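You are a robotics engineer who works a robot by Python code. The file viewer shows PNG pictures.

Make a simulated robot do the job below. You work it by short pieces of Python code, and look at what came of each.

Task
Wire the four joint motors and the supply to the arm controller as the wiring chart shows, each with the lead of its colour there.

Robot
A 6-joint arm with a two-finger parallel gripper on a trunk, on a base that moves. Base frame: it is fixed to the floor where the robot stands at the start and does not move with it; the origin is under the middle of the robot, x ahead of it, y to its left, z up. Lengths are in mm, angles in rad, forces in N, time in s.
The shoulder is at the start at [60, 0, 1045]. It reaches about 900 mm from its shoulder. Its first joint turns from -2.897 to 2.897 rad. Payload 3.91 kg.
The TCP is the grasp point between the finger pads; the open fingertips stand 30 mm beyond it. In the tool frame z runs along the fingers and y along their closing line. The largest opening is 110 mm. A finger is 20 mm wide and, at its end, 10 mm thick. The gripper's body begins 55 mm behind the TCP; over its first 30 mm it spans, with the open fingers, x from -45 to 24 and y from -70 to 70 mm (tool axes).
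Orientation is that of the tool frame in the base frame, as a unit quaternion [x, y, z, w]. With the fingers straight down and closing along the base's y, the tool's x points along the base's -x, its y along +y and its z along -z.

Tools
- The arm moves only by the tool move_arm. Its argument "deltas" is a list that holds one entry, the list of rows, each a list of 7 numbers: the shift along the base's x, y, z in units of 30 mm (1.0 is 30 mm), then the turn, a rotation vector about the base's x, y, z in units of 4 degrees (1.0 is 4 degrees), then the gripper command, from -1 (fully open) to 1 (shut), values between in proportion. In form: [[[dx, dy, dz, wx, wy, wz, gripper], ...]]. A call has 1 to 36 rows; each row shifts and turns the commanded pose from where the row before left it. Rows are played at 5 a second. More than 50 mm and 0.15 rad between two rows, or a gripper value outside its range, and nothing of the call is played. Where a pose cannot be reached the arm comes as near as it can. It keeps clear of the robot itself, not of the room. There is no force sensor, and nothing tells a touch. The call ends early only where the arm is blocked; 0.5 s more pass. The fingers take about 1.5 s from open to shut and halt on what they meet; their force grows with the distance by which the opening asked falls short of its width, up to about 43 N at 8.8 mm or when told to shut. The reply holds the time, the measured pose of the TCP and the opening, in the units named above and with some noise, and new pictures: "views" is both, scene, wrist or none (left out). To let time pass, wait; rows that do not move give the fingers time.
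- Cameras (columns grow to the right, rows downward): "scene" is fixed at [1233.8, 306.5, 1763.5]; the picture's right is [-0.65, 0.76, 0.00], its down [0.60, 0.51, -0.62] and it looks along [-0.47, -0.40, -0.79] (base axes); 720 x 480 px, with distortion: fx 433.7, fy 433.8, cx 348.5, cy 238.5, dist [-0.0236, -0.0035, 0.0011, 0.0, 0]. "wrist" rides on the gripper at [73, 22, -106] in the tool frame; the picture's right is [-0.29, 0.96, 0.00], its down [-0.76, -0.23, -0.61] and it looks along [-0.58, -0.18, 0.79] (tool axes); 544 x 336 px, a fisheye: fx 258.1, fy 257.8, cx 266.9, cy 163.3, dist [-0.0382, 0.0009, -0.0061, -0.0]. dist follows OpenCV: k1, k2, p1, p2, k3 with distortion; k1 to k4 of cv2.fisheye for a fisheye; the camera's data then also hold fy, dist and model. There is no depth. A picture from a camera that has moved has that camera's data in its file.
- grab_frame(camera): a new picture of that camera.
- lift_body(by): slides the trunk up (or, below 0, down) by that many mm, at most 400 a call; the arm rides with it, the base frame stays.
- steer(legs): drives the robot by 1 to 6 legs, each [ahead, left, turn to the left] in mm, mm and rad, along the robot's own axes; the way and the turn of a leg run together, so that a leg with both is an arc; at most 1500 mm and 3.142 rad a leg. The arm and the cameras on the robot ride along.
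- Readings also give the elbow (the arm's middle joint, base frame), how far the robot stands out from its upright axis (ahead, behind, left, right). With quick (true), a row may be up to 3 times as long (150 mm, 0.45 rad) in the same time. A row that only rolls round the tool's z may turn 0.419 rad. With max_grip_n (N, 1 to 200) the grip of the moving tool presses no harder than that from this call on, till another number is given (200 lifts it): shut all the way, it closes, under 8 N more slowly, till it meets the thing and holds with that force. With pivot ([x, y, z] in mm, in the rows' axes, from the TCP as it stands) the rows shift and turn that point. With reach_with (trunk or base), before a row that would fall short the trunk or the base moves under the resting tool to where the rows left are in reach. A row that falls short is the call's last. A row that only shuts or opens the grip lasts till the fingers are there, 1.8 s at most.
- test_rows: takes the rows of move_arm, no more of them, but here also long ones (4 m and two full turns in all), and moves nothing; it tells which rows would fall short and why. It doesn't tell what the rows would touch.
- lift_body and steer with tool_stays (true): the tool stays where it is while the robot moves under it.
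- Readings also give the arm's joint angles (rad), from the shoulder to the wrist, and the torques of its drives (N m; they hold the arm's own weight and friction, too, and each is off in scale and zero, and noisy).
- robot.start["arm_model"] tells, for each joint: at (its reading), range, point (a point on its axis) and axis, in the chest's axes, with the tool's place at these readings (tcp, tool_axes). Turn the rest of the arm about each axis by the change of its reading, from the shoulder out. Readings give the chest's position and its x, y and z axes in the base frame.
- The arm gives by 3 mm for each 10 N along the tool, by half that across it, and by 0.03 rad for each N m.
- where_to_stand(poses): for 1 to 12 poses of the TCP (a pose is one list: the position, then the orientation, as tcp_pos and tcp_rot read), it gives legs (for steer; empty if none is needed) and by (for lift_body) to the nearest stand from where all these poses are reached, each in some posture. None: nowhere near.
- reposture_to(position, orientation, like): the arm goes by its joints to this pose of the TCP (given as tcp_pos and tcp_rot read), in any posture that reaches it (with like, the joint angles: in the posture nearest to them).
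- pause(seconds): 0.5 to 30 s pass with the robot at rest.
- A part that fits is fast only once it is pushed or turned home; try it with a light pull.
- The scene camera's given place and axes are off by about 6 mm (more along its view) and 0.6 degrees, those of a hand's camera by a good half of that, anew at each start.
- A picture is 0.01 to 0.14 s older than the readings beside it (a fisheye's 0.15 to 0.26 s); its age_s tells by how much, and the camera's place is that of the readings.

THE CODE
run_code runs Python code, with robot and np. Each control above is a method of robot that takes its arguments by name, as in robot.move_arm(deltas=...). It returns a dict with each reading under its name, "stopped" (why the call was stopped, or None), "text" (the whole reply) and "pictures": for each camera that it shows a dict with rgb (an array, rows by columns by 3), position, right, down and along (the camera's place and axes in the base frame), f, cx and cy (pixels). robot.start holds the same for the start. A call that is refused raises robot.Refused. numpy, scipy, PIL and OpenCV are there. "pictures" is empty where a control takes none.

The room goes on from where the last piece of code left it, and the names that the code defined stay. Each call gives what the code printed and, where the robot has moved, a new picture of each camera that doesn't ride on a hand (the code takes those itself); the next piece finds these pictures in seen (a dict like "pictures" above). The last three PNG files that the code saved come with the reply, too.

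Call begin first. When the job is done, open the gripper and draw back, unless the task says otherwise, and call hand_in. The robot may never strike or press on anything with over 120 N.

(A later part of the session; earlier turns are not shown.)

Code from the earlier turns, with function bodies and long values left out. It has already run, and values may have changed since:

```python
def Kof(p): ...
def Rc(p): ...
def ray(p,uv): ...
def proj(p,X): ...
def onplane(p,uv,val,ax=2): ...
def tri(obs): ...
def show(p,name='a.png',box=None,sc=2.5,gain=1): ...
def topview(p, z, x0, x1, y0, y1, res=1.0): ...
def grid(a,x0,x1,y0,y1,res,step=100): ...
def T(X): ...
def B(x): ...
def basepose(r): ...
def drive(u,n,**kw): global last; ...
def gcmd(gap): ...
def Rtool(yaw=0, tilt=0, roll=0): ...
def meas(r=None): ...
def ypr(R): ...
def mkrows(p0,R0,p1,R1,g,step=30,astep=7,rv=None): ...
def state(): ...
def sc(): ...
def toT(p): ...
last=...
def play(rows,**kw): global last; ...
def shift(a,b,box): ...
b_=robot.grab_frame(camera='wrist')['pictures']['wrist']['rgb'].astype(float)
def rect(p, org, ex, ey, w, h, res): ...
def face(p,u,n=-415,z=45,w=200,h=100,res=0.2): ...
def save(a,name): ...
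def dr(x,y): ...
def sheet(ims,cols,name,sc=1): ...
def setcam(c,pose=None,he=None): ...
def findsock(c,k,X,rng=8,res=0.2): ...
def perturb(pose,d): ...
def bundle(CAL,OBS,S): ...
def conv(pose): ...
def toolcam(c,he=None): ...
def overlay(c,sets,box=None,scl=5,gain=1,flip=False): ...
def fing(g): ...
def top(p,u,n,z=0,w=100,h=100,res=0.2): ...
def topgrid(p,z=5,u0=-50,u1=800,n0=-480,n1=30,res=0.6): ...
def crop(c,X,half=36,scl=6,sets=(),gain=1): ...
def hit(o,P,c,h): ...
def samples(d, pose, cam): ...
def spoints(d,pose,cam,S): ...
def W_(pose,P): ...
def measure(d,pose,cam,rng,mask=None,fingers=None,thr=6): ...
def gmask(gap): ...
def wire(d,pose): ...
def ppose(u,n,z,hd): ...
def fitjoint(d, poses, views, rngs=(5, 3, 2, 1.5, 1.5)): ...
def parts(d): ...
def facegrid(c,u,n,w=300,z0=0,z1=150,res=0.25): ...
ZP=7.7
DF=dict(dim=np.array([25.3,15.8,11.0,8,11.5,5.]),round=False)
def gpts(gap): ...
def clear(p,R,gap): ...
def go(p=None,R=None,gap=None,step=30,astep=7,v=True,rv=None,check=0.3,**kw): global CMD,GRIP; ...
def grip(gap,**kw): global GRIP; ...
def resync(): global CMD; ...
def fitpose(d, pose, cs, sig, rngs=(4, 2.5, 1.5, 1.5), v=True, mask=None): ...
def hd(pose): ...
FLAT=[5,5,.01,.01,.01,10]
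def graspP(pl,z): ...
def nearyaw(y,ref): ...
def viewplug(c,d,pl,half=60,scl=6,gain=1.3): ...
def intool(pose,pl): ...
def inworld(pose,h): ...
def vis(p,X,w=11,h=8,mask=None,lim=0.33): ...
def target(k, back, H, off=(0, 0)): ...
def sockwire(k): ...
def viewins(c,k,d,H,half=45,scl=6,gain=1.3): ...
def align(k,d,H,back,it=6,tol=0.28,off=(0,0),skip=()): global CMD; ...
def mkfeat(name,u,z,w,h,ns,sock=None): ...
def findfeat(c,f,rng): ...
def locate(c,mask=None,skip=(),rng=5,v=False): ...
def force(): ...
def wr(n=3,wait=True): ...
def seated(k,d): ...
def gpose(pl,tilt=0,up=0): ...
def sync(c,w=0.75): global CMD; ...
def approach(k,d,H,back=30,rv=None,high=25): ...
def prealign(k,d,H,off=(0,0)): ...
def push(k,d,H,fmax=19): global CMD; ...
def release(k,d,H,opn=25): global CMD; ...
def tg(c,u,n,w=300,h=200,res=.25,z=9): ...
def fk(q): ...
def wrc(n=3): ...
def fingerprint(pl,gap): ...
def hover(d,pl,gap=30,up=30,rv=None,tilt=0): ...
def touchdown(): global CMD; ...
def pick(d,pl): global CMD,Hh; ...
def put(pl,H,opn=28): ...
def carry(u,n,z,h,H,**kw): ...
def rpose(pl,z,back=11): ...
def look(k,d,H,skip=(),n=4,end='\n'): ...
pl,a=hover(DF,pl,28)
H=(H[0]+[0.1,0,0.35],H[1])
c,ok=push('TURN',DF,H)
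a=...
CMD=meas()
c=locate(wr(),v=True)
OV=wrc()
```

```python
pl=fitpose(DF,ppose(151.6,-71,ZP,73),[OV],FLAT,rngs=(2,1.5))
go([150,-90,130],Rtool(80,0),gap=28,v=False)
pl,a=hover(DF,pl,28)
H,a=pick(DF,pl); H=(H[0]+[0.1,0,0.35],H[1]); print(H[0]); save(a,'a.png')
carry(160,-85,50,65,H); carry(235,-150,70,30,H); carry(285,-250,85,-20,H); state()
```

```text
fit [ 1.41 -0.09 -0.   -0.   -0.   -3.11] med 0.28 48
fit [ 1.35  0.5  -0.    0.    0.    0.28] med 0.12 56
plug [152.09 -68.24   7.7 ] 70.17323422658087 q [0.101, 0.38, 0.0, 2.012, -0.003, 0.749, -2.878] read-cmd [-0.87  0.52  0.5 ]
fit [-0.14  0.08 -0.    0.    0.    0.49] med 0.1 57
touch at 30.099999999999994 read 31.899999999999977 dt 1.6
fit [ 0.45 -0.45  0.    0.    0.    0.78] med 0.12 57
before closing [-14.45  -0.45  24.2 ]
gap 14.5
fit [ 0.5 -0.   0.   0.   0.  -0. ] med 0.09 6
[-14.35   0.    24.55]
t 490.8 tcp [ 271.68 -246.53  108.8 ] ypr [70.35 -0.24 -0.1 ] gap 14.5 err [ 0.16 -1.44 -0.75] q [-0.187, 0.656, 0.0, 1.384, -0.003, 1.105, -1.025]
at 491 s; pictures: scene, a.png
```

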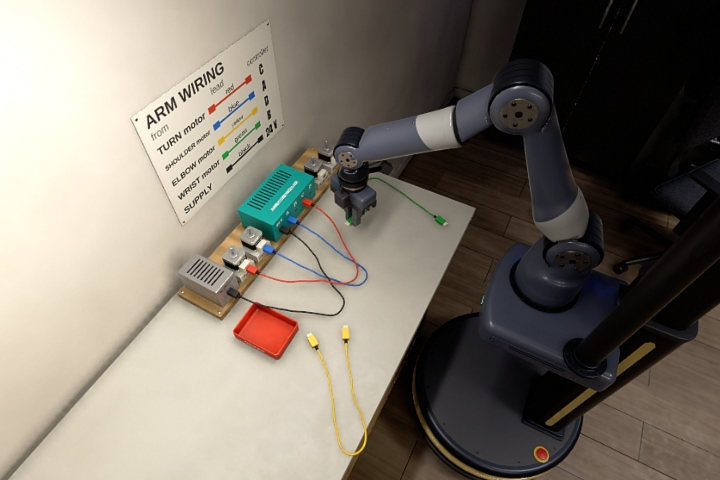

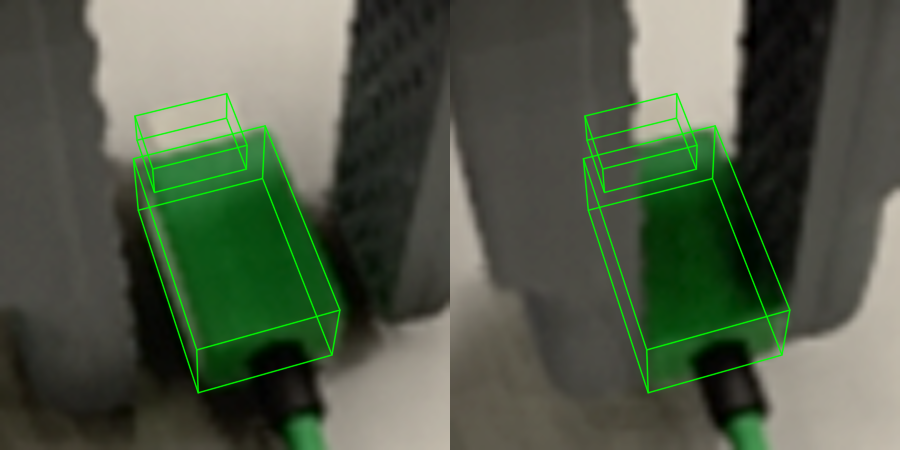

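```python
carry(292,-335,90,-60,H); carry(288,-372,90,-88,H)
c=approach('B',DF,H,high=20,back=24); show(c['rgb'][::-1,::-1],'b.png',sc=2.2)
c,pw=prealign('B',DF,H); save(viewins(c,'B',DF,H,60,5),'a.png')
```

```text
front [-1.62 22.84 -0.97] lag [-1.74 -1.29 -0.89] tq1 -0.33 5/5
front [-0.35 12.73 -0.45] lag [-0.49  0.1  -0.38] tq1 -0.39 6/6
front [-0.09 10.26  0.44] lag [ 0.03 -0.46  0.45] tq1 -0.4 6/6
front [ 0.11 10.26 -0.5 ] lag [ 0.19 -0.01 -0.58] tq1 -0.37 6/6
front [ 0.14 10.26 -0.46] lag [ 0.03 -0.01 -0.44] tq1 -0.4 5/5
front [ 0.26 10.18  0.61] lag [ 0.12 -0.07  0.61] tq1 -0.31 5/5
tip error [0.32 2.18 0.56]
at 502 s; pictures: scene, b.png, a.png
```

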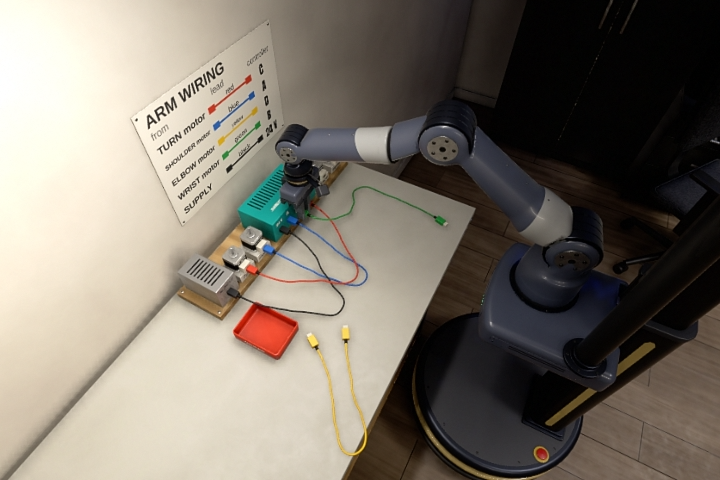

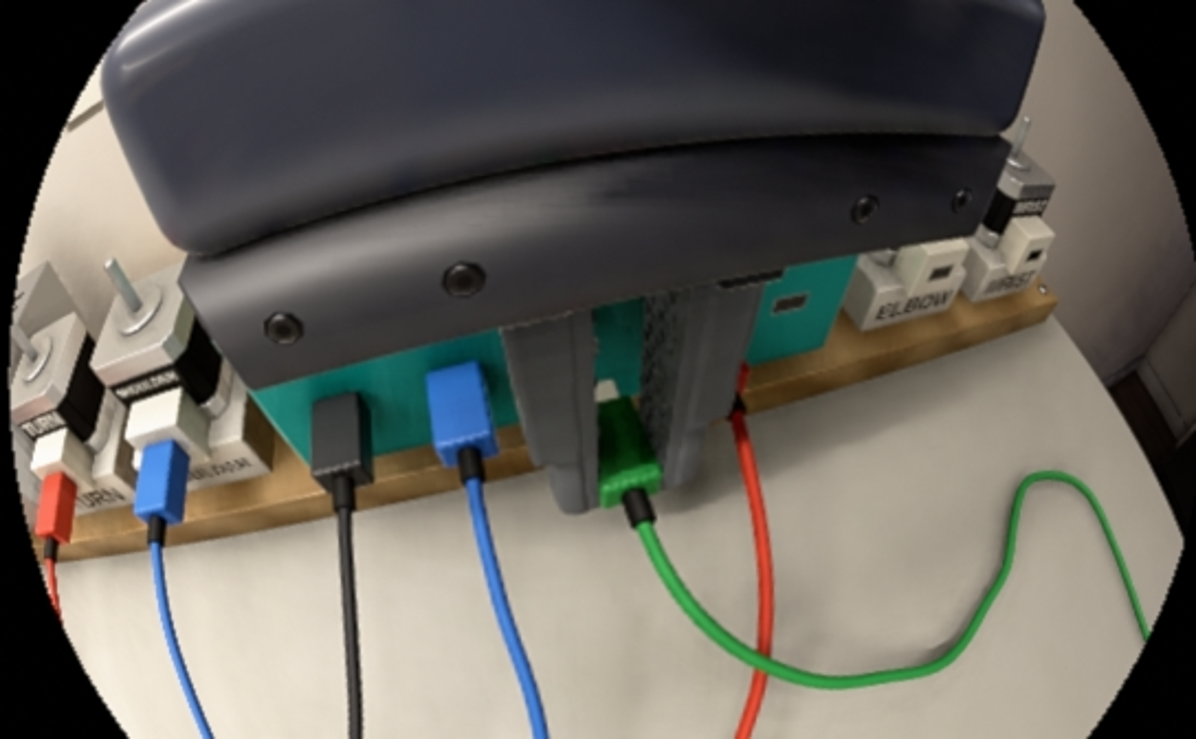

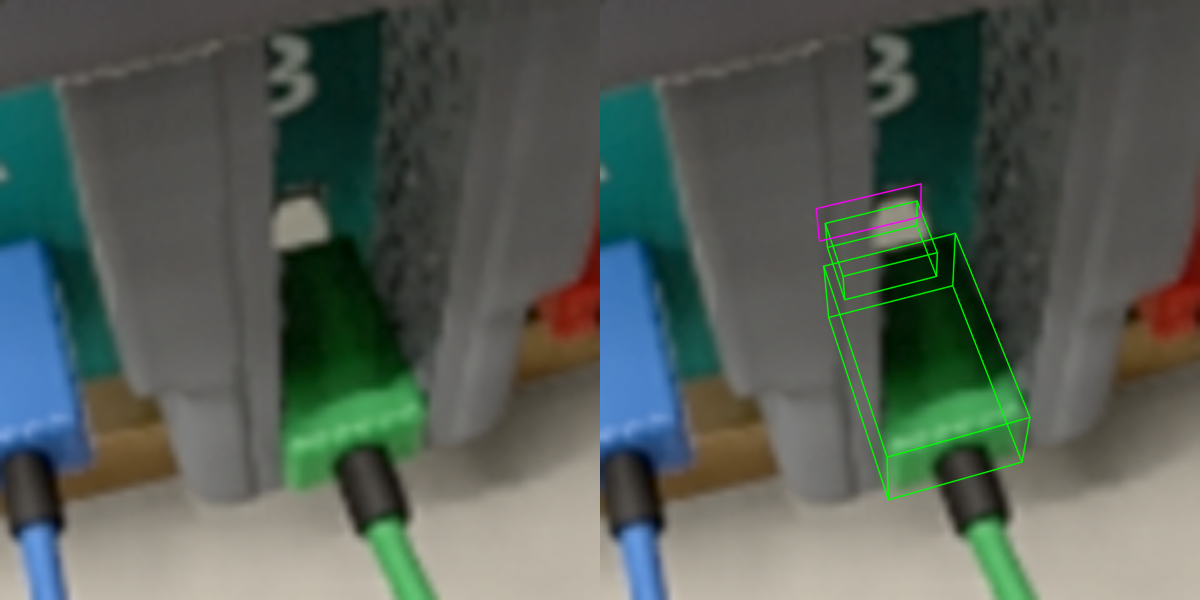

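```python
go(CMD[0]+[0,0,-0.25],v=False)
c,ok=push('B',DF,H); print(ok); a=viewins(c,'B',DF,H,45,6)
if ok:
    a=np.hstack([a,release('B',DF,H,opn=24)])
    go([250,-220,200],Rtool(0,0),gap=100,v=False); drive(275,288); CMD=meas()
    go([200,-320,150],Rtool(0,0)); c=locate(wr(),v=True); sync(c,1)
    go([110,-90,130],Rtool(0,0),v=False); OV=wrc(); save(tg(OV,110,-80,200,140,.2,13),'b.png')
save(a,'a.png')
```

```text
front [0.54 8.15 0.21] lag [ 0.29 -0.07 -0.13] tq1 0.37 7/7   F 1.1
front [0.4  7.37 0.3 ] lag [0.15 1.08 0.01] tq1 0.2 7/7   F 3.2
front [0.38 6.71 0.3 ] lag [0.11 2.29 0.08] tq1 1.01 6/7   F 6.4
front [0.24 5.35 0.34] lag [0.   2.89 0.14] tq1 0.73 7/7   F 9.5
front [0.31 4.71 0.38] lag [0.1  4.14 0.24] tq1 0.45 8/8   F 11.8
front [0.27 1.83 0.31] lag [0.01 3.4  0.1 ] tq1 0.86 7/8   F 9.2
front [0.28 0.66 0.31] lag [0.06 4.1  0.17] tq1 1.03 8/9   F 12.6
front [0.29 0.62 0.3 ] lag [0.07 5.49 0.19] tq1 1.28 8/9   F 15.8
front [0.28 0.57 0.31] lag [0.04 6.87 0.25] tq1 2.03 9/9   F 19.2
True
front [0.3  0.56 0.21] lag [ 0.07  1.21 -0.05] tq1 0.49 9/9   F 4.5
front [0.3  0.55 0.19] lag [ 0.05  0.41 -0.13] tq1 1.01 9/9   F 1.8
front [0.32 0.57 0.22] lag [ 0.09 -0.44 -0.12] tq1 -0.31 8/9   F 0.6
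front [0.32 0.57 0.2 ] lag [ 0.09 -1.26 -0.18] tq1 -0.36 9/9   F -2.5
front [0.32 0.57 0.21] lag [0.14 3.81 0.06] tq1 0.5 9/9   F 12.4
front [0.31 0.54 0.21] lag [ 0.08  0.81 -0.08] tq1 0.44 9/9   F 4.2
gap 23.9
under pull 0.57
fit [ 0.77  0.77 -0.   -0.    0.    1.25] med 0.06 23
base [275.14 288.66] -89.0390462086673 None
t 527.1 tcp [ 198.6  -320.82  148.4 ] ypr [-0.02 -0.09  0.07] gap 100.3 err [-1.4  -0.82 -1.6 ] q [0.155, 0.785, 0.0, 1.031, -0.002, 1.323, -0.138]
[-0.53 -0.65 -0.82 -0.03  0.05  0.02] {'ELBOW': 0.04, 'D': 0.03, 'LC': 0.12, 'L24': 0.09, 'LV': 0.1, 'bELBOW': 0.09, 'mSHOULDER': 0.16}
at 531 s; pictures: scene, b.png, a.png
```

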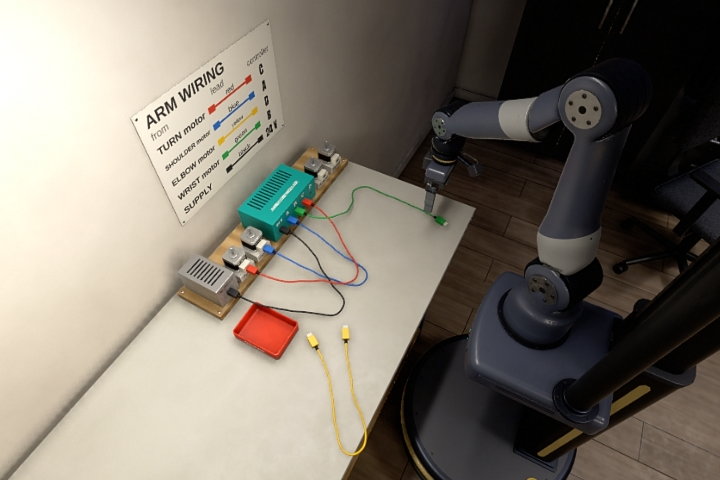

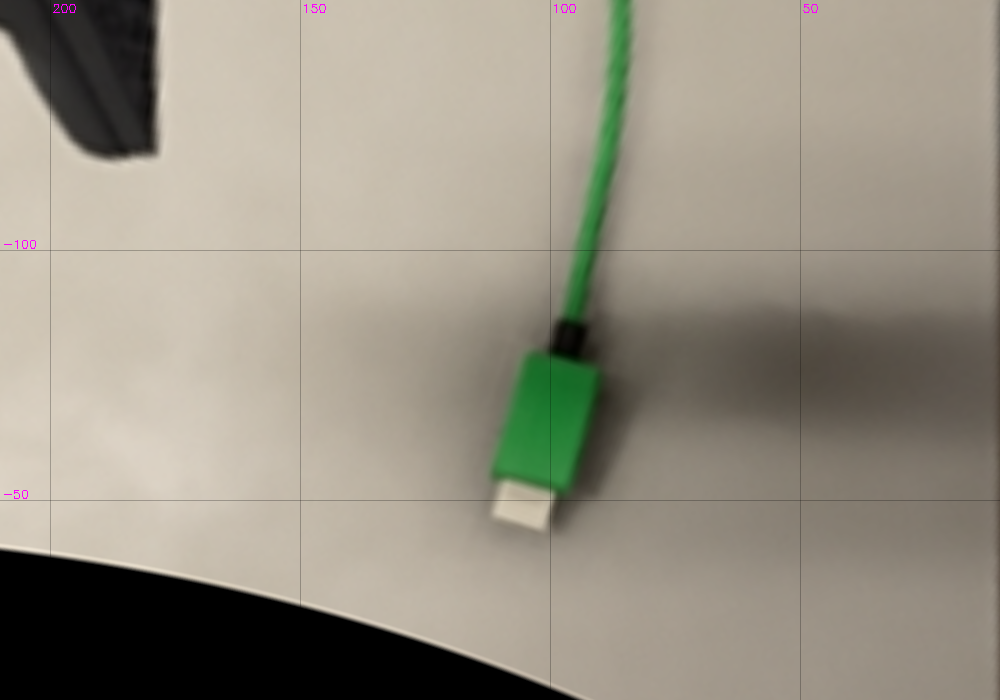

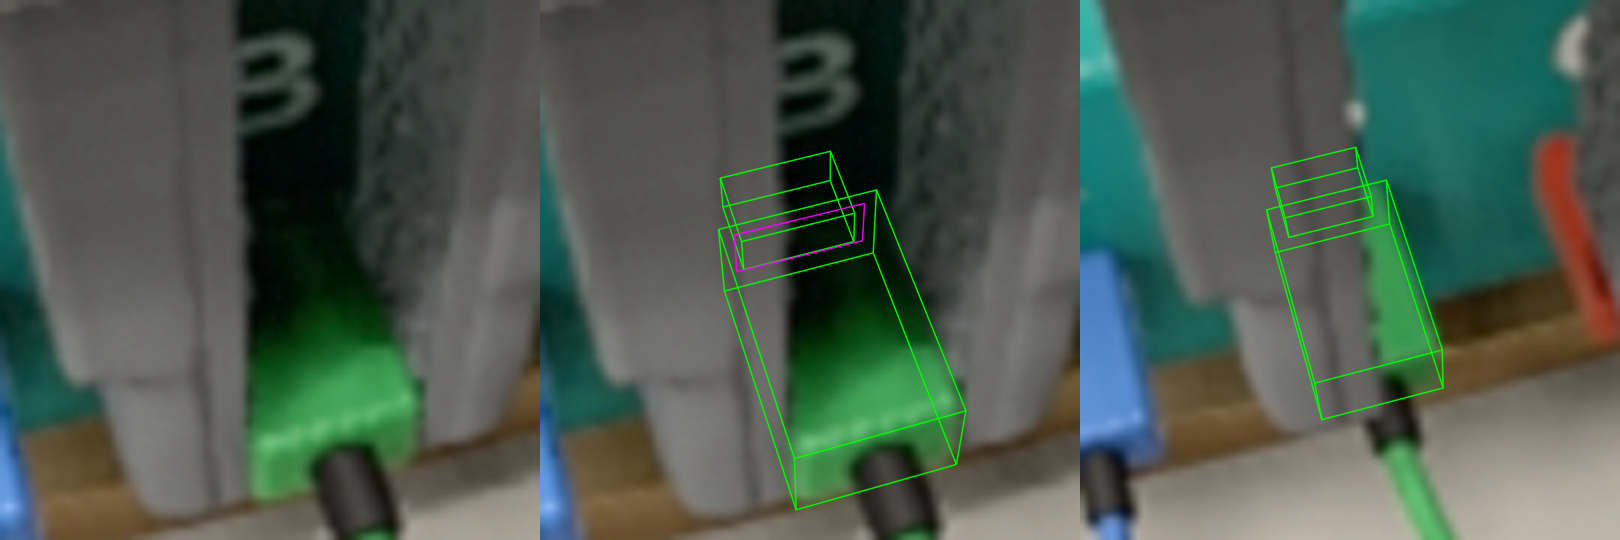

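```python
pl=fitpose(DF,ppose(104,-56,ZP,75),[OV],FLAT,rngs=(2,1.5))
go([104,-75,130],Rtool(-100,0),gap=28,v=False)
pl,a=hover(DF,pl,28)
H,a=pick(DF,pl); H=(H[0]+[0.0,0,0.4],H[1]); print(H[0]); save(a,'a.png')
carry(115,-60,45,85,H); carry(125,-60,55,125,H); carry(100,-75,60,175,H); carry(75,-130,65,225,H); state()
```

```text
fit [ 0.27  0.2  -0.    0.   -0.   -4.08] med 0.27 46
fit [ 2.26  0.35  0.   -0.    0.    3.79] med 0.11 55
plug [104.29 -53.44   7.7 ] 74.71867746569588 q [0.55, 0.449, 0.0, 1.906, 0.002, 0.792, 2.939] read-cmd [ 0.89  0.62 -0.4 ]
fit [ 0.45 -0.09  0.    0.    0.   -0.06] med 0.12 57
touch at 30.1 read 31.399999999999977 dt 1.23
fit [0.28 0.04 0.   0.   0.   1.03] med 0.16 57
before closing [-14.17   0.09  24.26]
gap 15.0
fit [-0.4  0.  -0.  -0.  -0.   0. ] med 0.11 6
[-14.17   0.    24.66]
t 555.7 tcp [  85.21 -119.74   87.  ] ypr [-44.91   0.1    0.05] gap 15.0 err [ 0.19  0.24 -2.66] q [0.517, 0.503, 0.0, 1.719, -0.002, 0.918, 0.286]
at 556 s; pictures: scene, a.png
```

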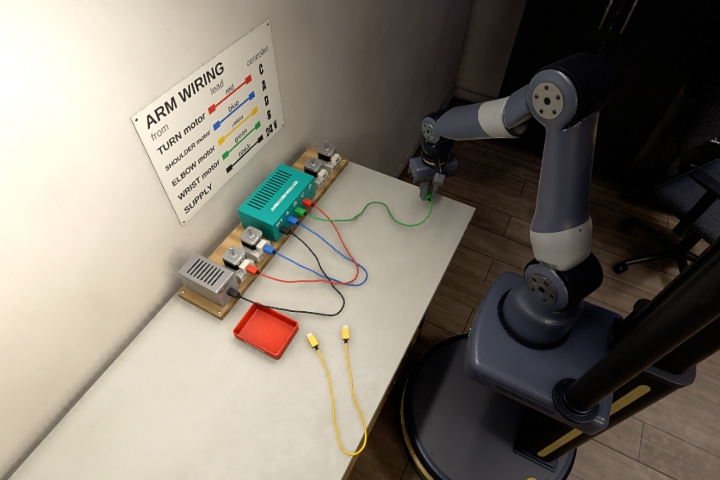

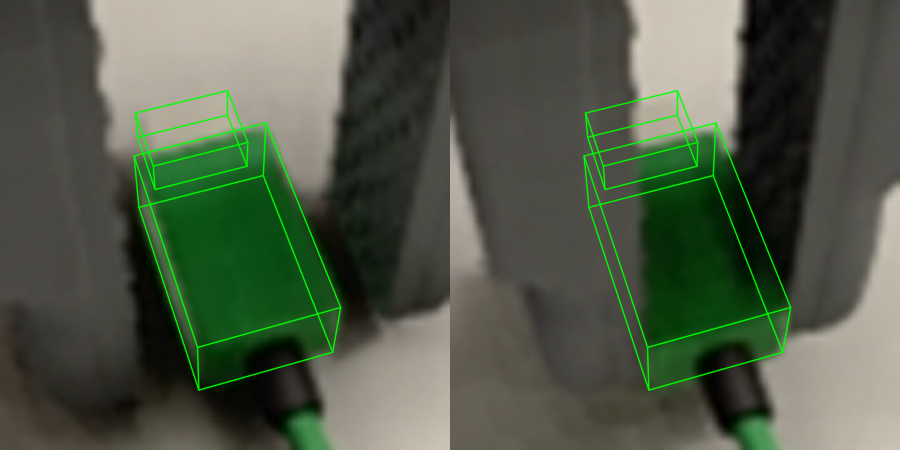

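```python
carry(68,-240,72,260,H); carry(68,-360,75,270,H)
c=approach('WRIST',DF,H,high=15,back=26); show(c['rgb'][::-1,::-1],'b.png',sc=2.2)
c,pw=prealign('WRIST',DF,H); save(viewins(c,'WRIST',DF,H,60,5),'a.png')
```

```text
front [-0.71 25.96 -0.47] lag [-0.64 -0.01 -0.49] tq1 -0.24 4/4
front [-0.61 11.8  -0.39] lag [-0.54 -0.67 -0.4 ] tq1 -0.3 4/4
front [ 0.03 10.33 -0.07] lag [ 0.08 -0.3  -0.03] tq1 -0.34 4/4
tip error [ 0.01  2.33 -0.06]
at 565 s; pictures: scene, b.png, a.png
```

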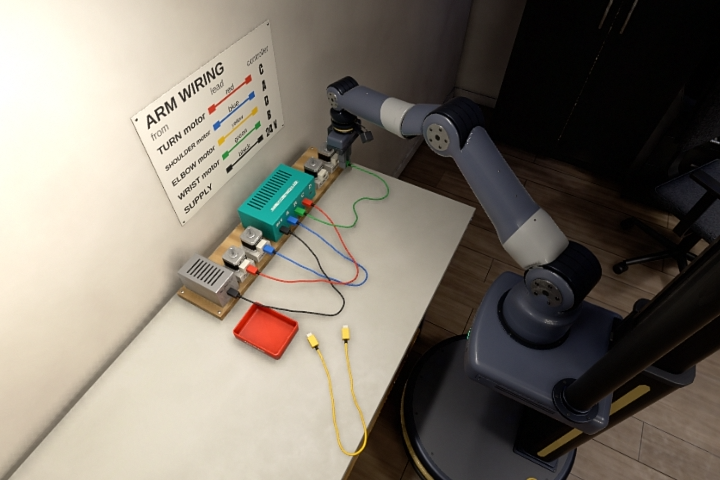

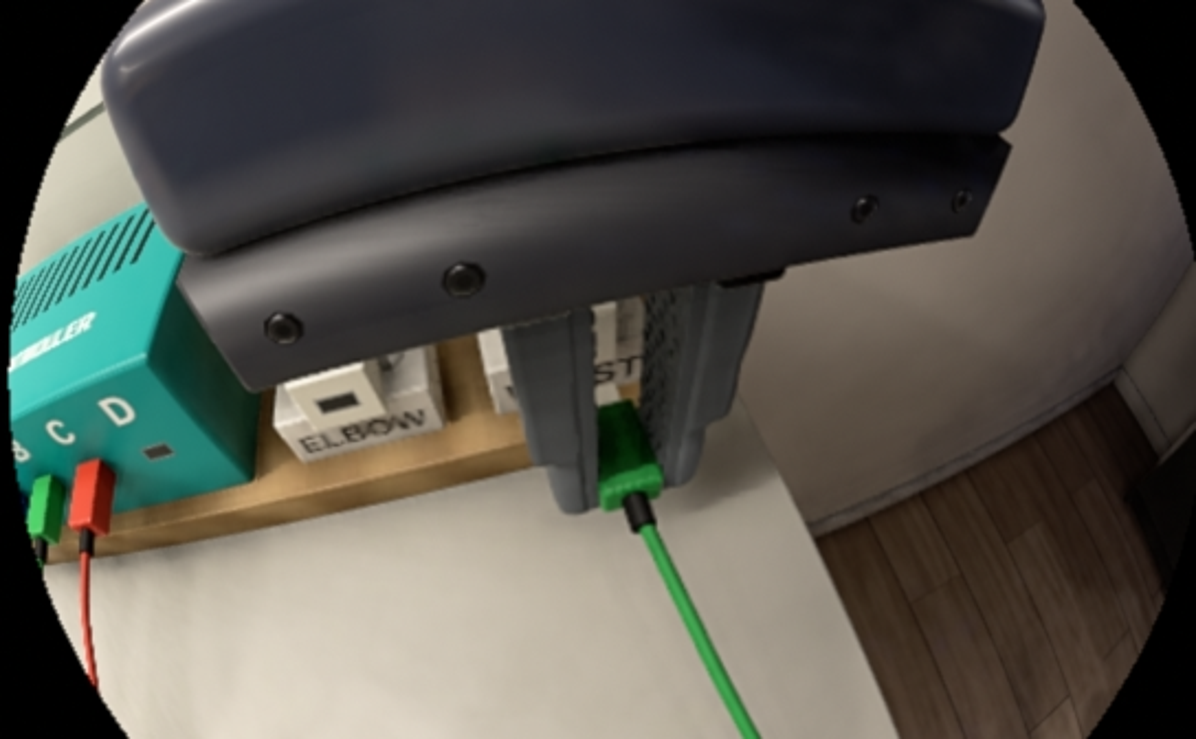

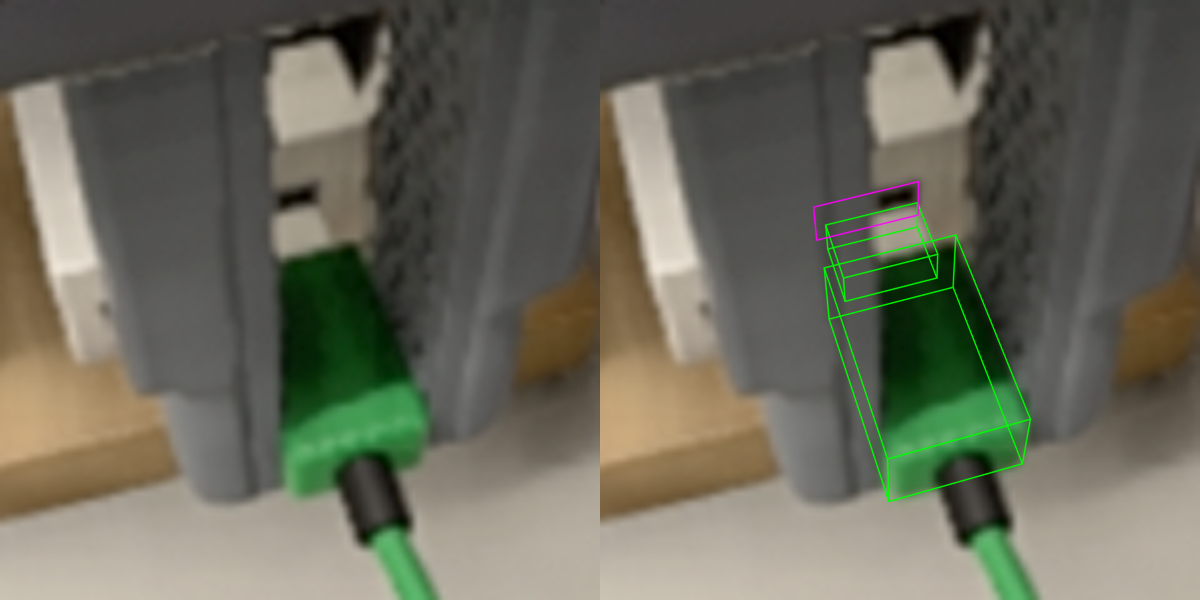

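```python
c,ok=push('WRIST',DF,H); print(ok); a=viewins(c,'WRIST',DF,H,45,6)
if ok:
    a=np.hstack([a,release('WRIST',DF,H)])
    go([120,-330,170],v=False); go([545,-160,150],Rtool(0,0),gap=100); OV=wrc(); save(tg(OV,545,-160,240,160,.2,13),'b.png')
save(a,'a.png')
```

```text
front [0.41 8.49 0.57] lag [0.38 0.16 0.64] tq1 -0.54 4/4   F 0.6
front [0.24 7.34 0.5 ] lag [0.17 0.98 0.59] tq1 -0.71 4/4   F 1.9
front [0.3  5.93 0.6 ] lag [0.25 1.53 0.71] tq1 -1.33 4/4   F 5.2
front [0.22 5.01 0.44] lag [0.14 2.58 0.57] tq1 -1.7 4/4   F 7.2
front [0.12 3.97 0.31] lag [-0.06  3.38  0.53] tq1 -1.77 5/5   F 10.1
front [0.09 1.76 0.45] lag [-0.02  3.21  0.65] tq1 -1.99 5/5   F 8.6
front [ 0.05 -0.17  0.47] lag [-0.05  3.28  0.67] tq1 -2.33 5/5   F 9.6
front [ 0.03 -0.21  0.46] lag [-0.11  5.13  0.71] tq1 -3.08 5/5   F 14.8
front [ 0.1  -0.48  0.3 ] lag [-0.1   6.21  0.64] tq1 -3.27 5/5   F 18.1
front [ 0.08 -0.33  0.46] lag [-0.05  7.83  0.82] tq1 -4.06 5/5   F 20.1
True
front [ 0.08 -0.46  0.22] lag [-0.04  1.83  0.35] tq1 -2.04 5/5   F 5.2
front [ 0.02 -0.2   0.42] lag [-0.06  1.27  0.5 ] tq1 -1.14 5/5   F 3.5
front [ 0.01 -0.17  0.46] lag [-0.08  0.4   0.55] tq1 -1.07 5/5   F 3.6
front [ 0.01 -0.12  0.51] lag [-0.03 -0.35  0.53] tq1 -0.95 5/5   F -1.0
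front [ 0.07 -0.36  0.2 ] lag [-0.06 -1.43  0.18] tq1 0.01 5/5   F -3.8
front [ 0.03 -0.29  0.29] lag [-0.12  3.84  0.45] tq1 -1.93 5/5   F 8.1
front [-0.01 -0.16  0.56] lag [-0.07  2.11  0.71] tq1 -1.87 5/5   F 4.5
gap 24.8
under pull -0.36
fit [ 0.36  0.19 -0.    0.   -0.   -0.2 ] med 0.1 23
t 590.2 tcp [ 543.58 -158.64  149.7 ] ypr [-0.27  0.22  0.27] gap 100.0 err [-1.42  1.36 -0.3 ] q [-0.59, 0.569, 0.0, 1.386, -0.005, 1.187, 0.613]
at 591 s; pictures: scene, b.png, a.png
```

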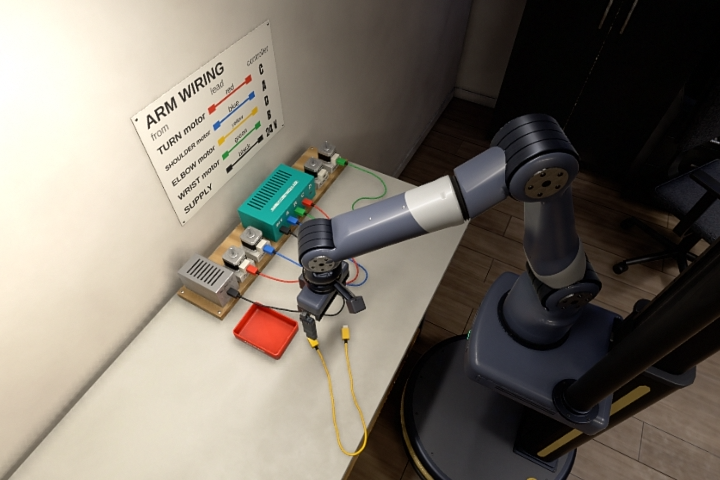

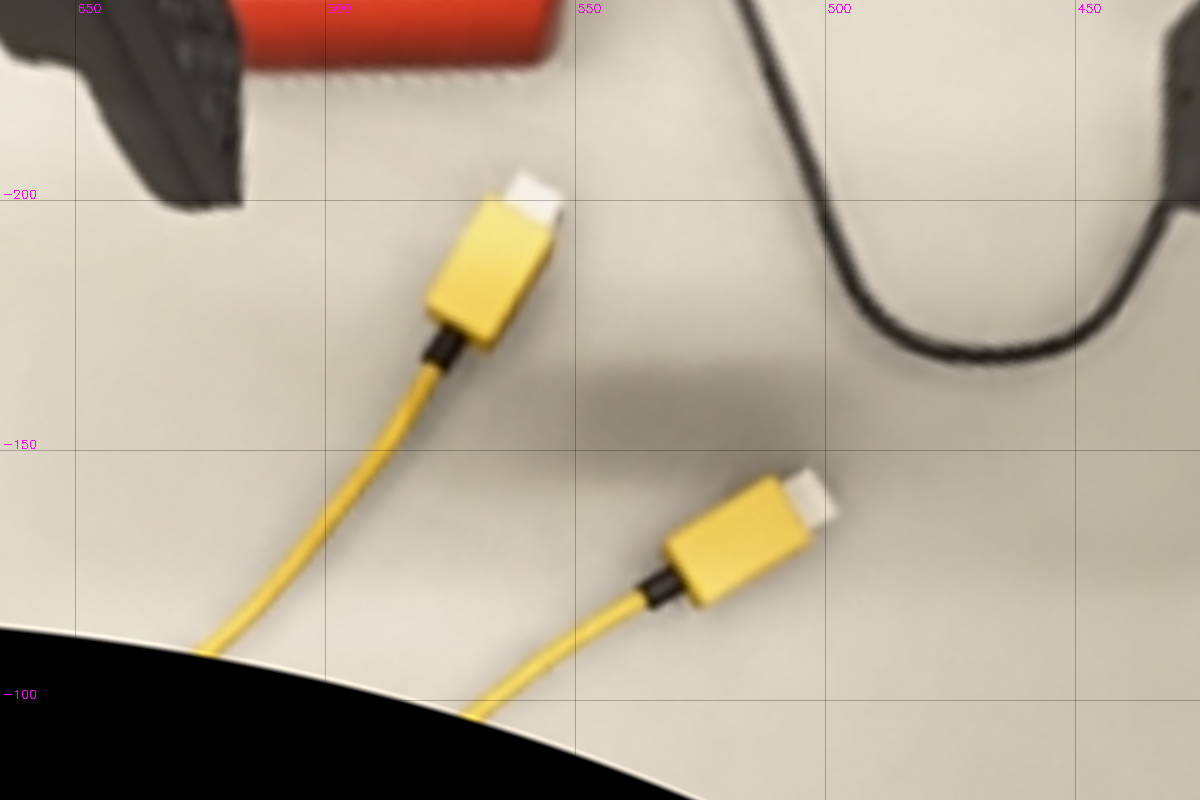

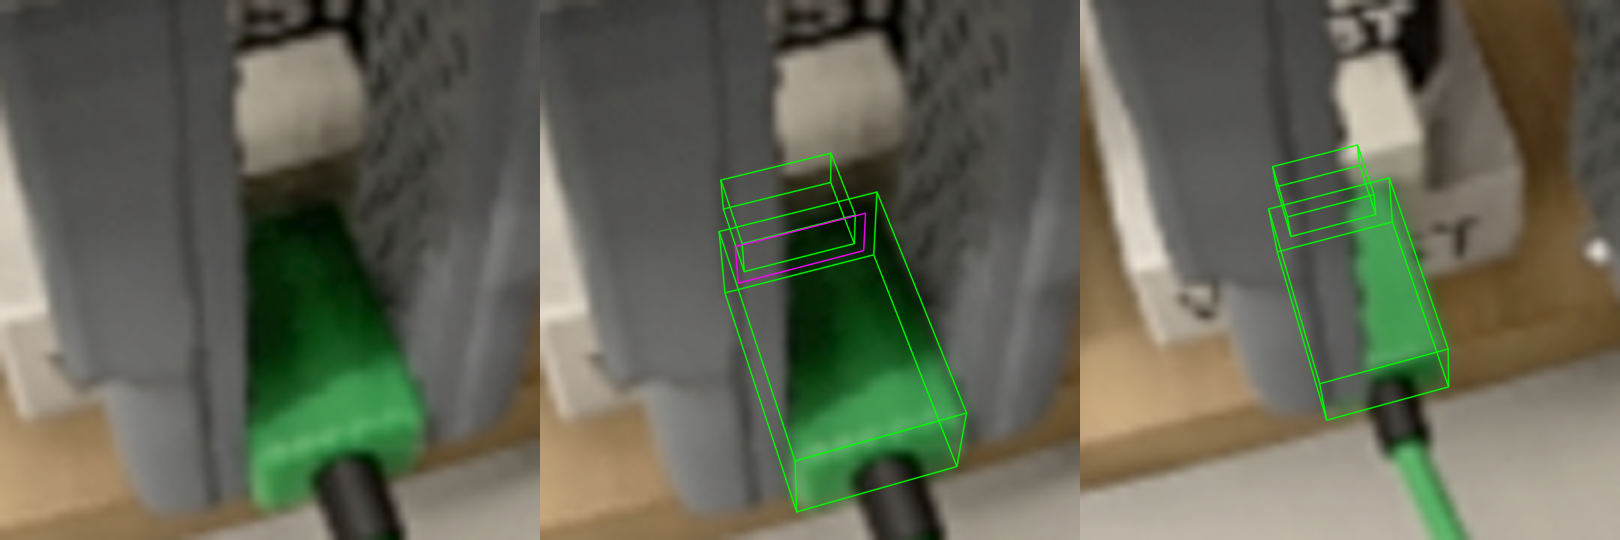

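```python
pl=fitpose(DF,ppose(506.6,-138.4,ZP,-147),[OV],FLAT,rngs=(2,1.5))
pl,a=hover(DF,pl,28)
H,a=pick(DF,pl); H=(H[0]+[0.0,0,0.45],H[1]); print(H[0]); save(a,'a.png')
carry(490,-135,55,-160,H); carry(380,-125,70,-170,H); carry(270,-170,80,-150,H); state()
```

```text
fit [ 0.89  0.16 -0.   -0.   -0.   -0.96] med 0.27 57
fit [-0.11 -1.2  -0.   -0.   -0.   -0.75] med 0.19 57
plug [ 505.39 -137.94    7.7 ] -148.71088196641608 q [-0.576, 0.621, 0.0, 1.614, -0.005, 0.906, 1.607] read-cmd [-0.13  1.87 -0.2 ]
fit [-0.46  0.52 -0.   -0.   -0.    0.59] med 0.15 57
touch at 30.1 read 33.39999999999998 dt 2.48
fit [ 0.19  0.37  0.    0.    0.   -0.35] med 0.11 57
before closing [-14.03   0.46  24.29]
gap 14.7
fit [ 0.31  0.    0.   -0.    0.    0.  ] med 0.11 6
[-14.03   0.    24.74]
t 609.1 tcp [ 281.88 -161.75  103.6 ] ypr [-60.16   0.13   0.3 ] gap 14.7 err [-0.27  1.24 -1.14] q [0.0, 0.457, 0.0, 1.726, -0.003, 0.962, 1.068]
at 609 s; pictures: scene, a.png
```

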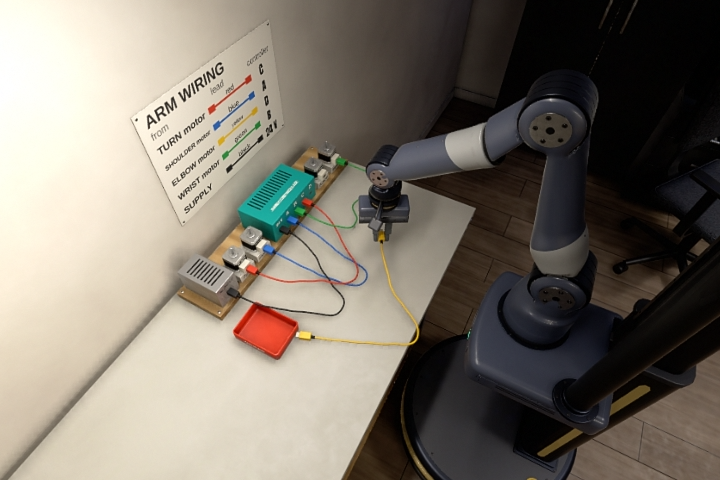

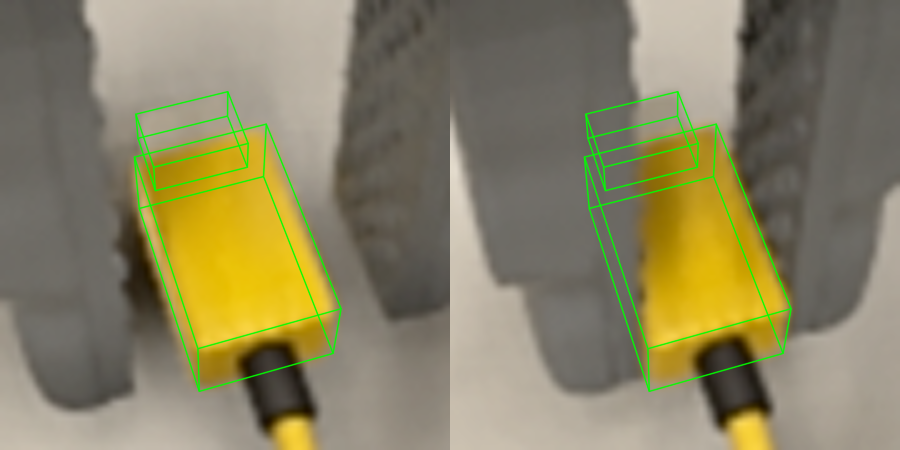

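```python
carry(280,-110,200,-185,H); carry(320,-30,330,-215,H); carry(330,-15,390,-220,H); state()
def scn(n=3):
    ps=[robot.grab_frame(camera='scene')['pictures']['scene'] for i in range(n)]; q=toT(ps[-1]); q['rgb']=np.mean([p['rgb'] for p in ps],0).astype(np.uint8); return q
save(tg(scn(),480,-150,400,320,.4,8),'a.png')
```

```text
t 615.5 tcp [340.89 -21.36 413.1 ] ypr [-130.23    0.28    0.17] gap 14.7 err [ 0.14  2.66 -1.64] q [-0.236, -0.106, 0.0, 1.37, -0.002, 1.881, 2.524]
at 616 s; pictures: scene, a.png
```

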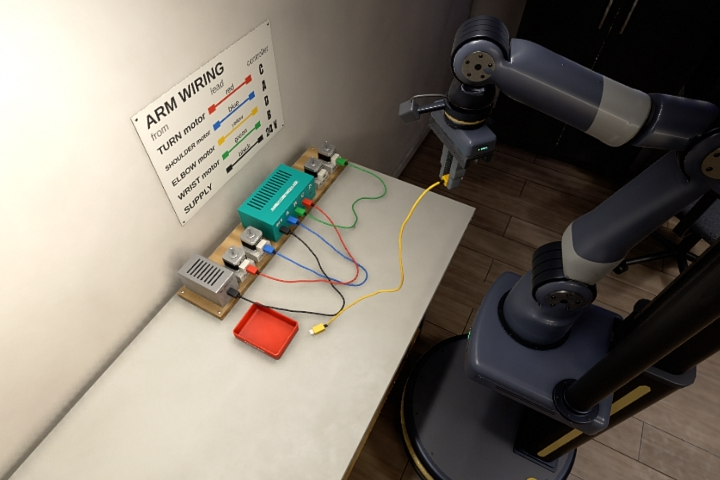

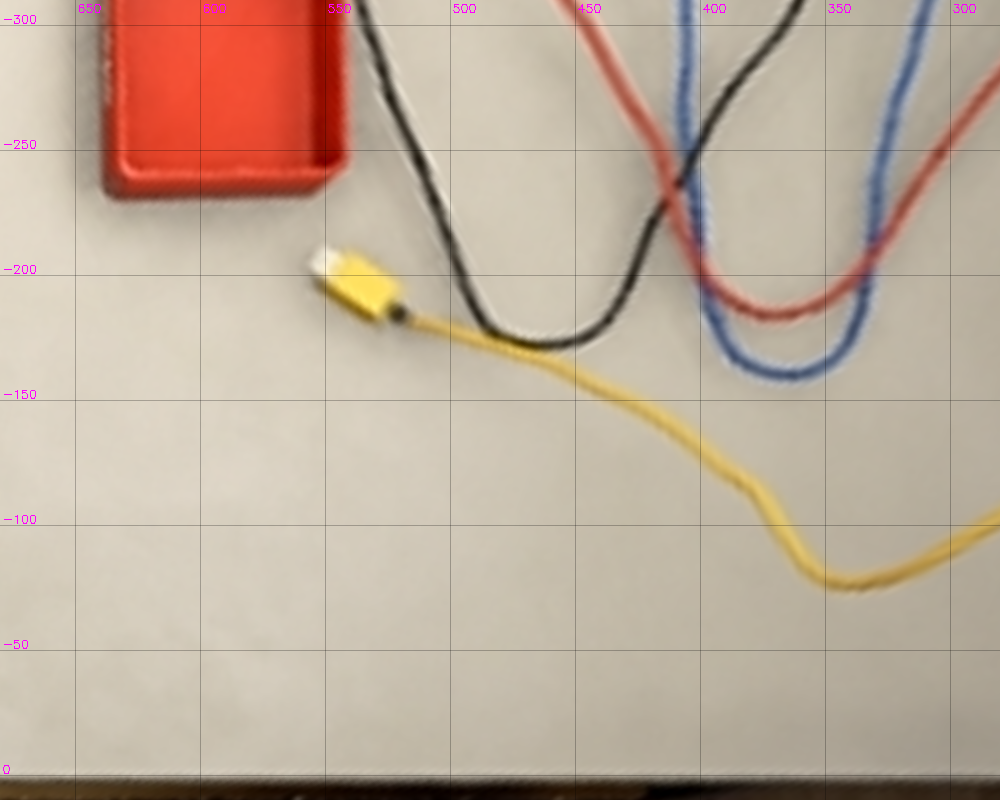

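```python
carry(410,30,390,-235,H); carry(420,45,415,-240,H); a=tg(scn(),480,-150,400,320,.6,8)
carry(350,-20,320,-215,H); b_=tg(scn(),480,-150,400,320,.6,8); carry(260,-130,190,-170,H); state()
save(np.hstack([a,b_]),'a.png')
```

```text
NOTE out of reach, approached as far as the arm can row 6 (row 6: joint 6 at its end (1 is at the shoulder); short by 17.0 mm and 0.052 rad)
Traceback (most recent call last):
  File "code71", line 2, in <module>
    carry(410,30,390,-235,H); carry(420,45,415,-240,H); a=tg(scn(),480,-150,400,320,.6,8)
    ~~~~~^^^^^^^^^^^^^^^^^^^
  File "code49", line 3, in carry
    pl=ppose(u,n,z,h); R=pl[1]@H[1].T; go(pl[0]-R@H[0],R,v=False,step=kw.pop('step',15),astep=kw.pop('astep',5),**kw)
                                       ~~^^^^^^^^^^^^^^^^^^^^^^^^^^^^^^^^^^^^^^^^^^^^^^^^^^^^^^^^^^^^^^^^^^^^^^^^^^^^
  File "code24", line 26, in go
    if not ok: raise RuntimeError('move ended short')
               ^^^^^^^^^^^^^^^^^^^^^^^^^^^^^^^^^^^^^^
RuntimeError: move ended short
at 617 s; pictures: scene
```

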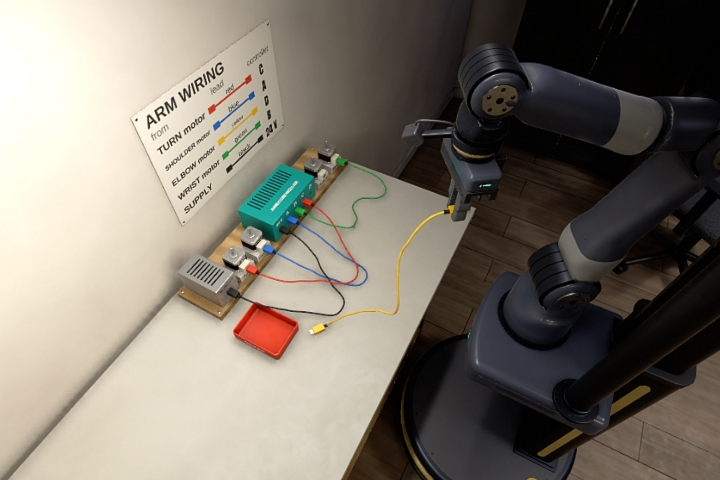

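```python
state()
carry(330,-30,330,-210,H); carry(260,-120,200,-170,H); carry(190,-230,120,-125,H); carry(150,-330,90,-95,H); 
save(tg(scn(),400,-200,500,400,.5,8),'c.png')
c=approach('ELBOW',DF,H,high=20,back=26); print(ypr(c['pose'][1])); CMD=(CMD[0],c['pose'][1]); show(c['rgb'][::-1,::-1],'b.png',sc=2.2)
c,pw=prealign('ELBOW',DF,H); print(ypr(c['pose'][1])); save(viewins(c,'ELBOW',DF,H,60,5),'a.png')
```

```text
t 617.4 tcp [403.35  12.24 412.5 ] ypr [-142.23   -0.07    0.15] gap 14.7 err [0. 0. 0.] q [-0.508, -0.131, 0.0, 1.389, 0.002, 1.885, 3.009]
front [ 0.01 26.32  0.58] lag [-0.04  0.51  0.47] tq1 -0.38 2/2
[-0.19  0.43 -0.22]
front [ 0.15 11.89  0.51] lag [ 0.23 -0.65  0.53] tq1 -0.32 3/3
front [-0.33 10.81 -0.13] lag [-0.48  0.17 -0.19] tq1 -0.33 3/3
front [-0.33 10.82 -0.09] lag [-0.32  0.01  0.04] tq1 -0.3 3/3
front [ 1.03 10.58 -0.16] lag [ 0.91 -0.31 -0.03] tq1 -0.31 2/2
front [ 0.05 11.05 -0.07] lag [-0.01  0.47  0.08] tq1 -0.32 3/3
tip error [ 0.09  3.05 -0.11]
[ 0.32 -0.24  0.07]
at 636 s; pictures: scene, c.png, b.png, a.png
```

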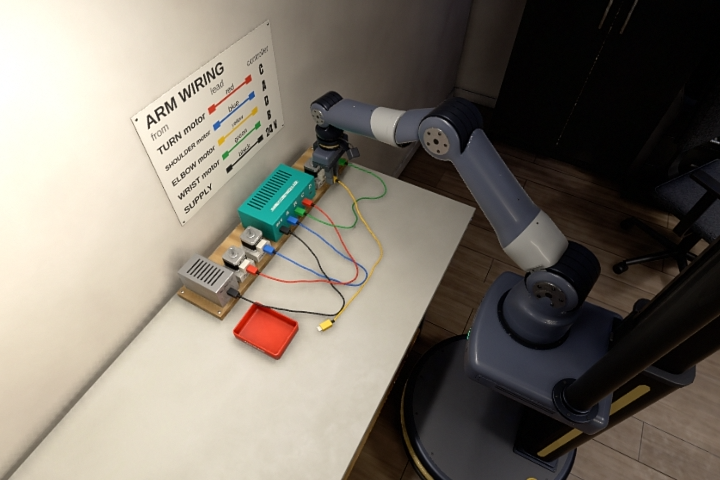

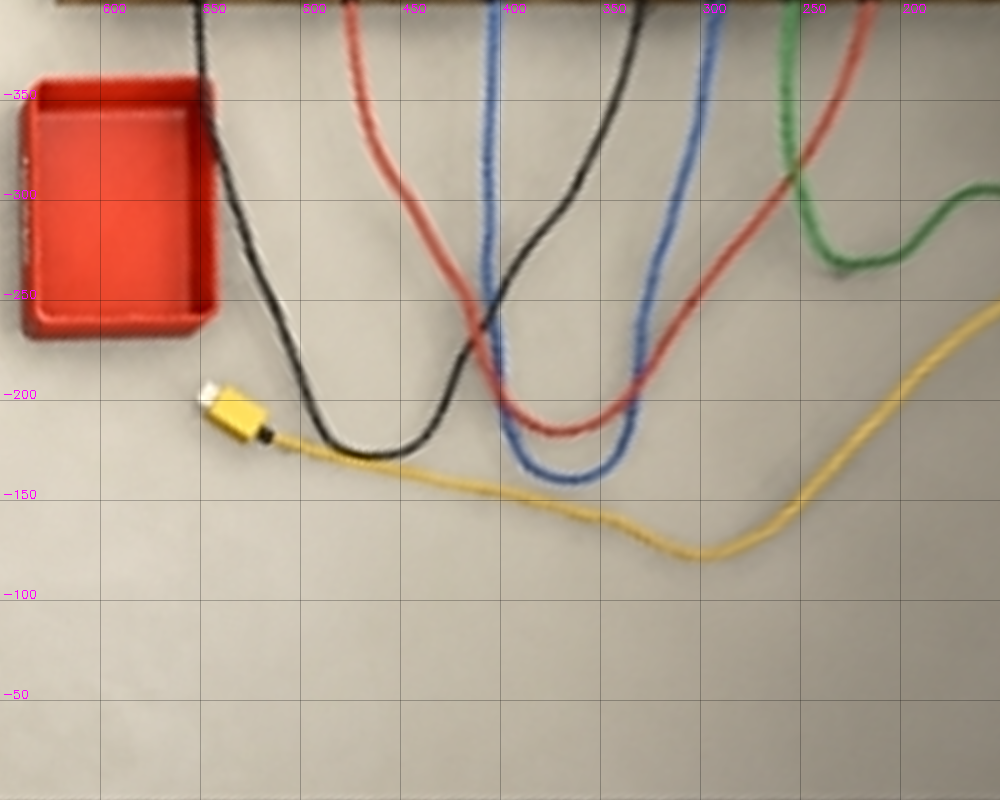

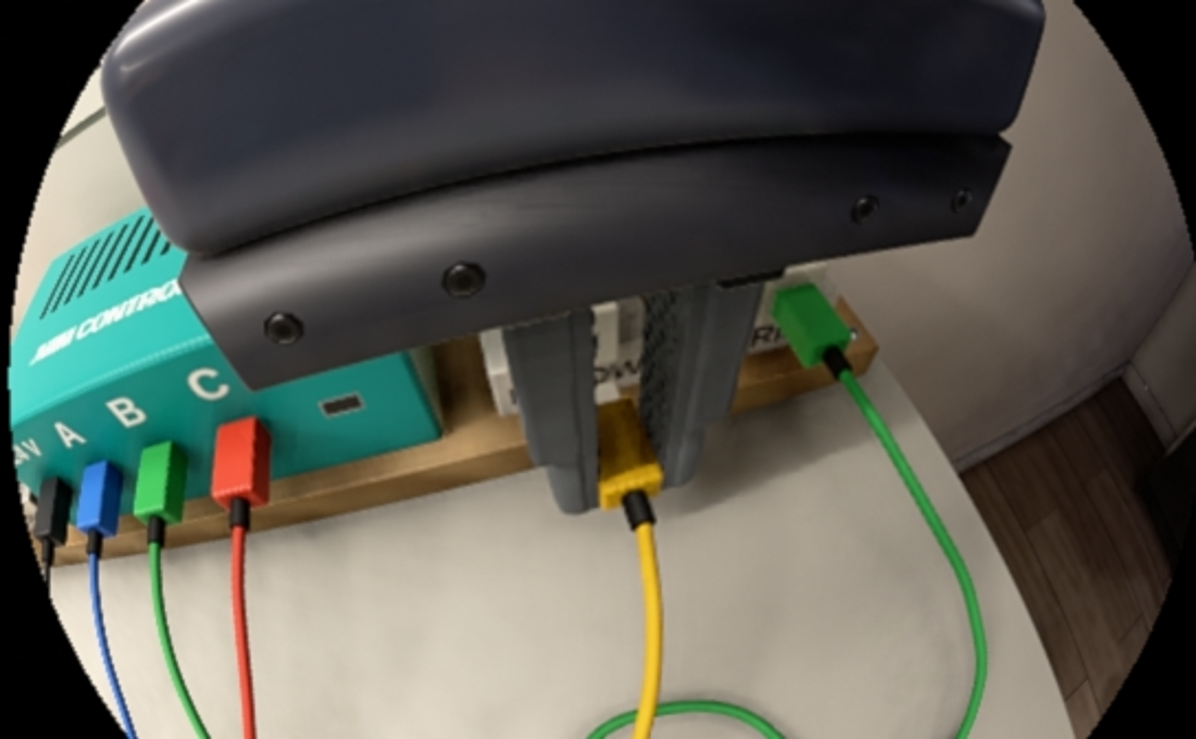

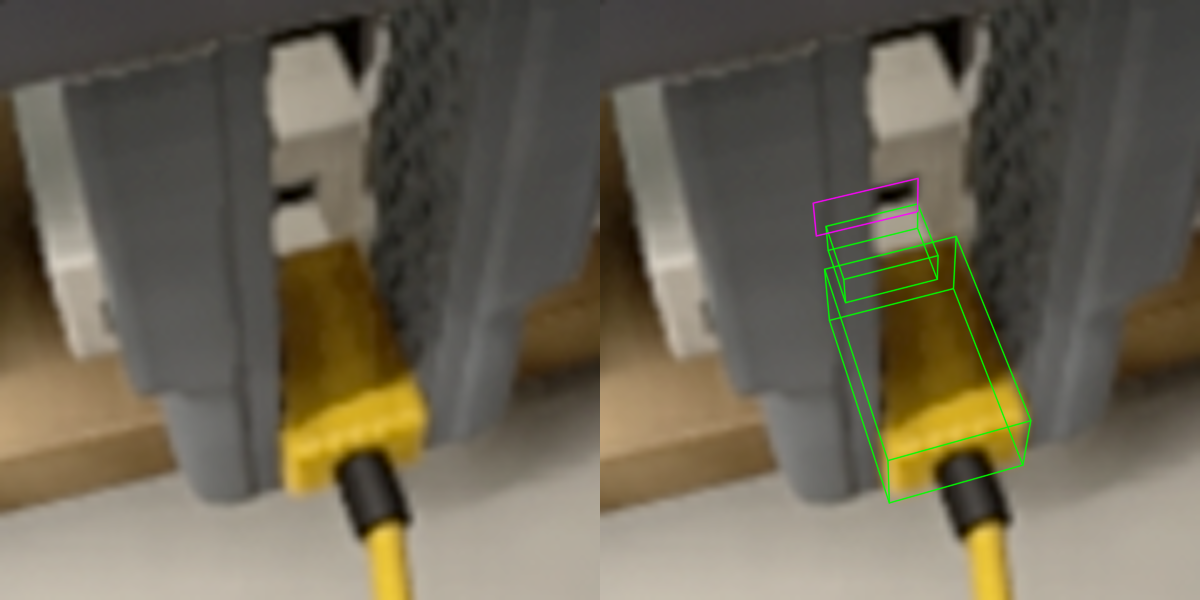

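```python
c,ok=push('ELBOW',DF,H); print(ok); a=viewins(c,'ELBOW',DF,H,45,6)
if ok:
    a=np.hstack([a,release('ELBOW',DF,H)])
    go([170,-330,170],v=False); go([520,-185,140],Rtool(0,0),gap=100); OV=wrc(); save(tg(OV,510,-185,240,160,.2,13),'b.png')
save(a,'a.png')
```

```text
front [-0.25  8.99  0.15] lag [-0.3  -0.07  0.23] tq1 -0.35 3/3   F 0.0
front [0.05 7.38 0.1 ] lag [-0.01  0.33  0.18] tq1 -0.66 4/4   F 2.4
front [-0.08  6.71  0.28] lag [-0.13  1.55  0.41] tq1 -0.64 4/4   F 5.5
front [0.03 5.86 0.24] lag [-0.03  2.66  0.39] tq1 -1.08 4/4   F 7.3
front [-0.08  5.11  0.55] lag [-0.11  3.81  0.76] tq1 -1.11 4/4   F 10.5
front [-0.1   2.28  0.45] lag [-0.16  3.03  0.64] tq1 -0.62 4/4   F 9.4
front [-0.05  0.58  0.34] lag [-0.11  3.32  0.52] tq1 -1.01 4/4   F 10.7
front [-0.03  0.58  0.31] lag [-0.08  5.12  0.61] tq1 -1.4 4/4   F 17.1
front [-0.05  0.52  0.35] lag [-0.1   6.56  0.65] tq1 -1.96 4/4   F 18.9
front [0.05 0.49 0.26] lag [0.   7.89 0.63] tq1 -2.7 4/4   F 24.3
True
front [-0.1   0.58  0.45] lag [-0.09  0.9   0.54] tq1 -0.6 4/4   F 3.2
front [-0.02  0.35  0.15] lag [-0.09 -0.17  0.2 ] tq1 0.16 4/4   F 2.0
front [-0.06  0.43  0.24] lag [-0.13 -0.98  0.29] tq1 0.32 4/4   F 1.1
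front [-0.11  0.55  0.35] lag [-0.18 -1.7   0.36] tq1 1.25 4/4   F -1.4
front [-0.11  0.64  0.36] lag [-0.15 -2.43  0.33] tq1 1.3 4/4   F -6.5
front [-0.11  0.57  0.42] lag [-0.16  2.68  0.57] tq1 -0.13 4/4   F 5.8
front [-0.11  0.62  0.43] lag [-0.14  1.55  0.58] tq1 -0.21 4/4   F 6.0
gap 24.7
under pull 0.64
fit [1.6  0.16 0.   0.   0.   1.11] med 0.08 23
t 660.0 tcp [ 517.26 -183.85  139.  ] ypr [ 0.14 -0.39  0.61] gap 100.1 err [-2.74  1.15 -1.  ] q [-0.513, 0.607, 0.0, 1.363, -0.003, 1.18, 0.531]
at 661 s; pictures: scene, b.png, a.png
```

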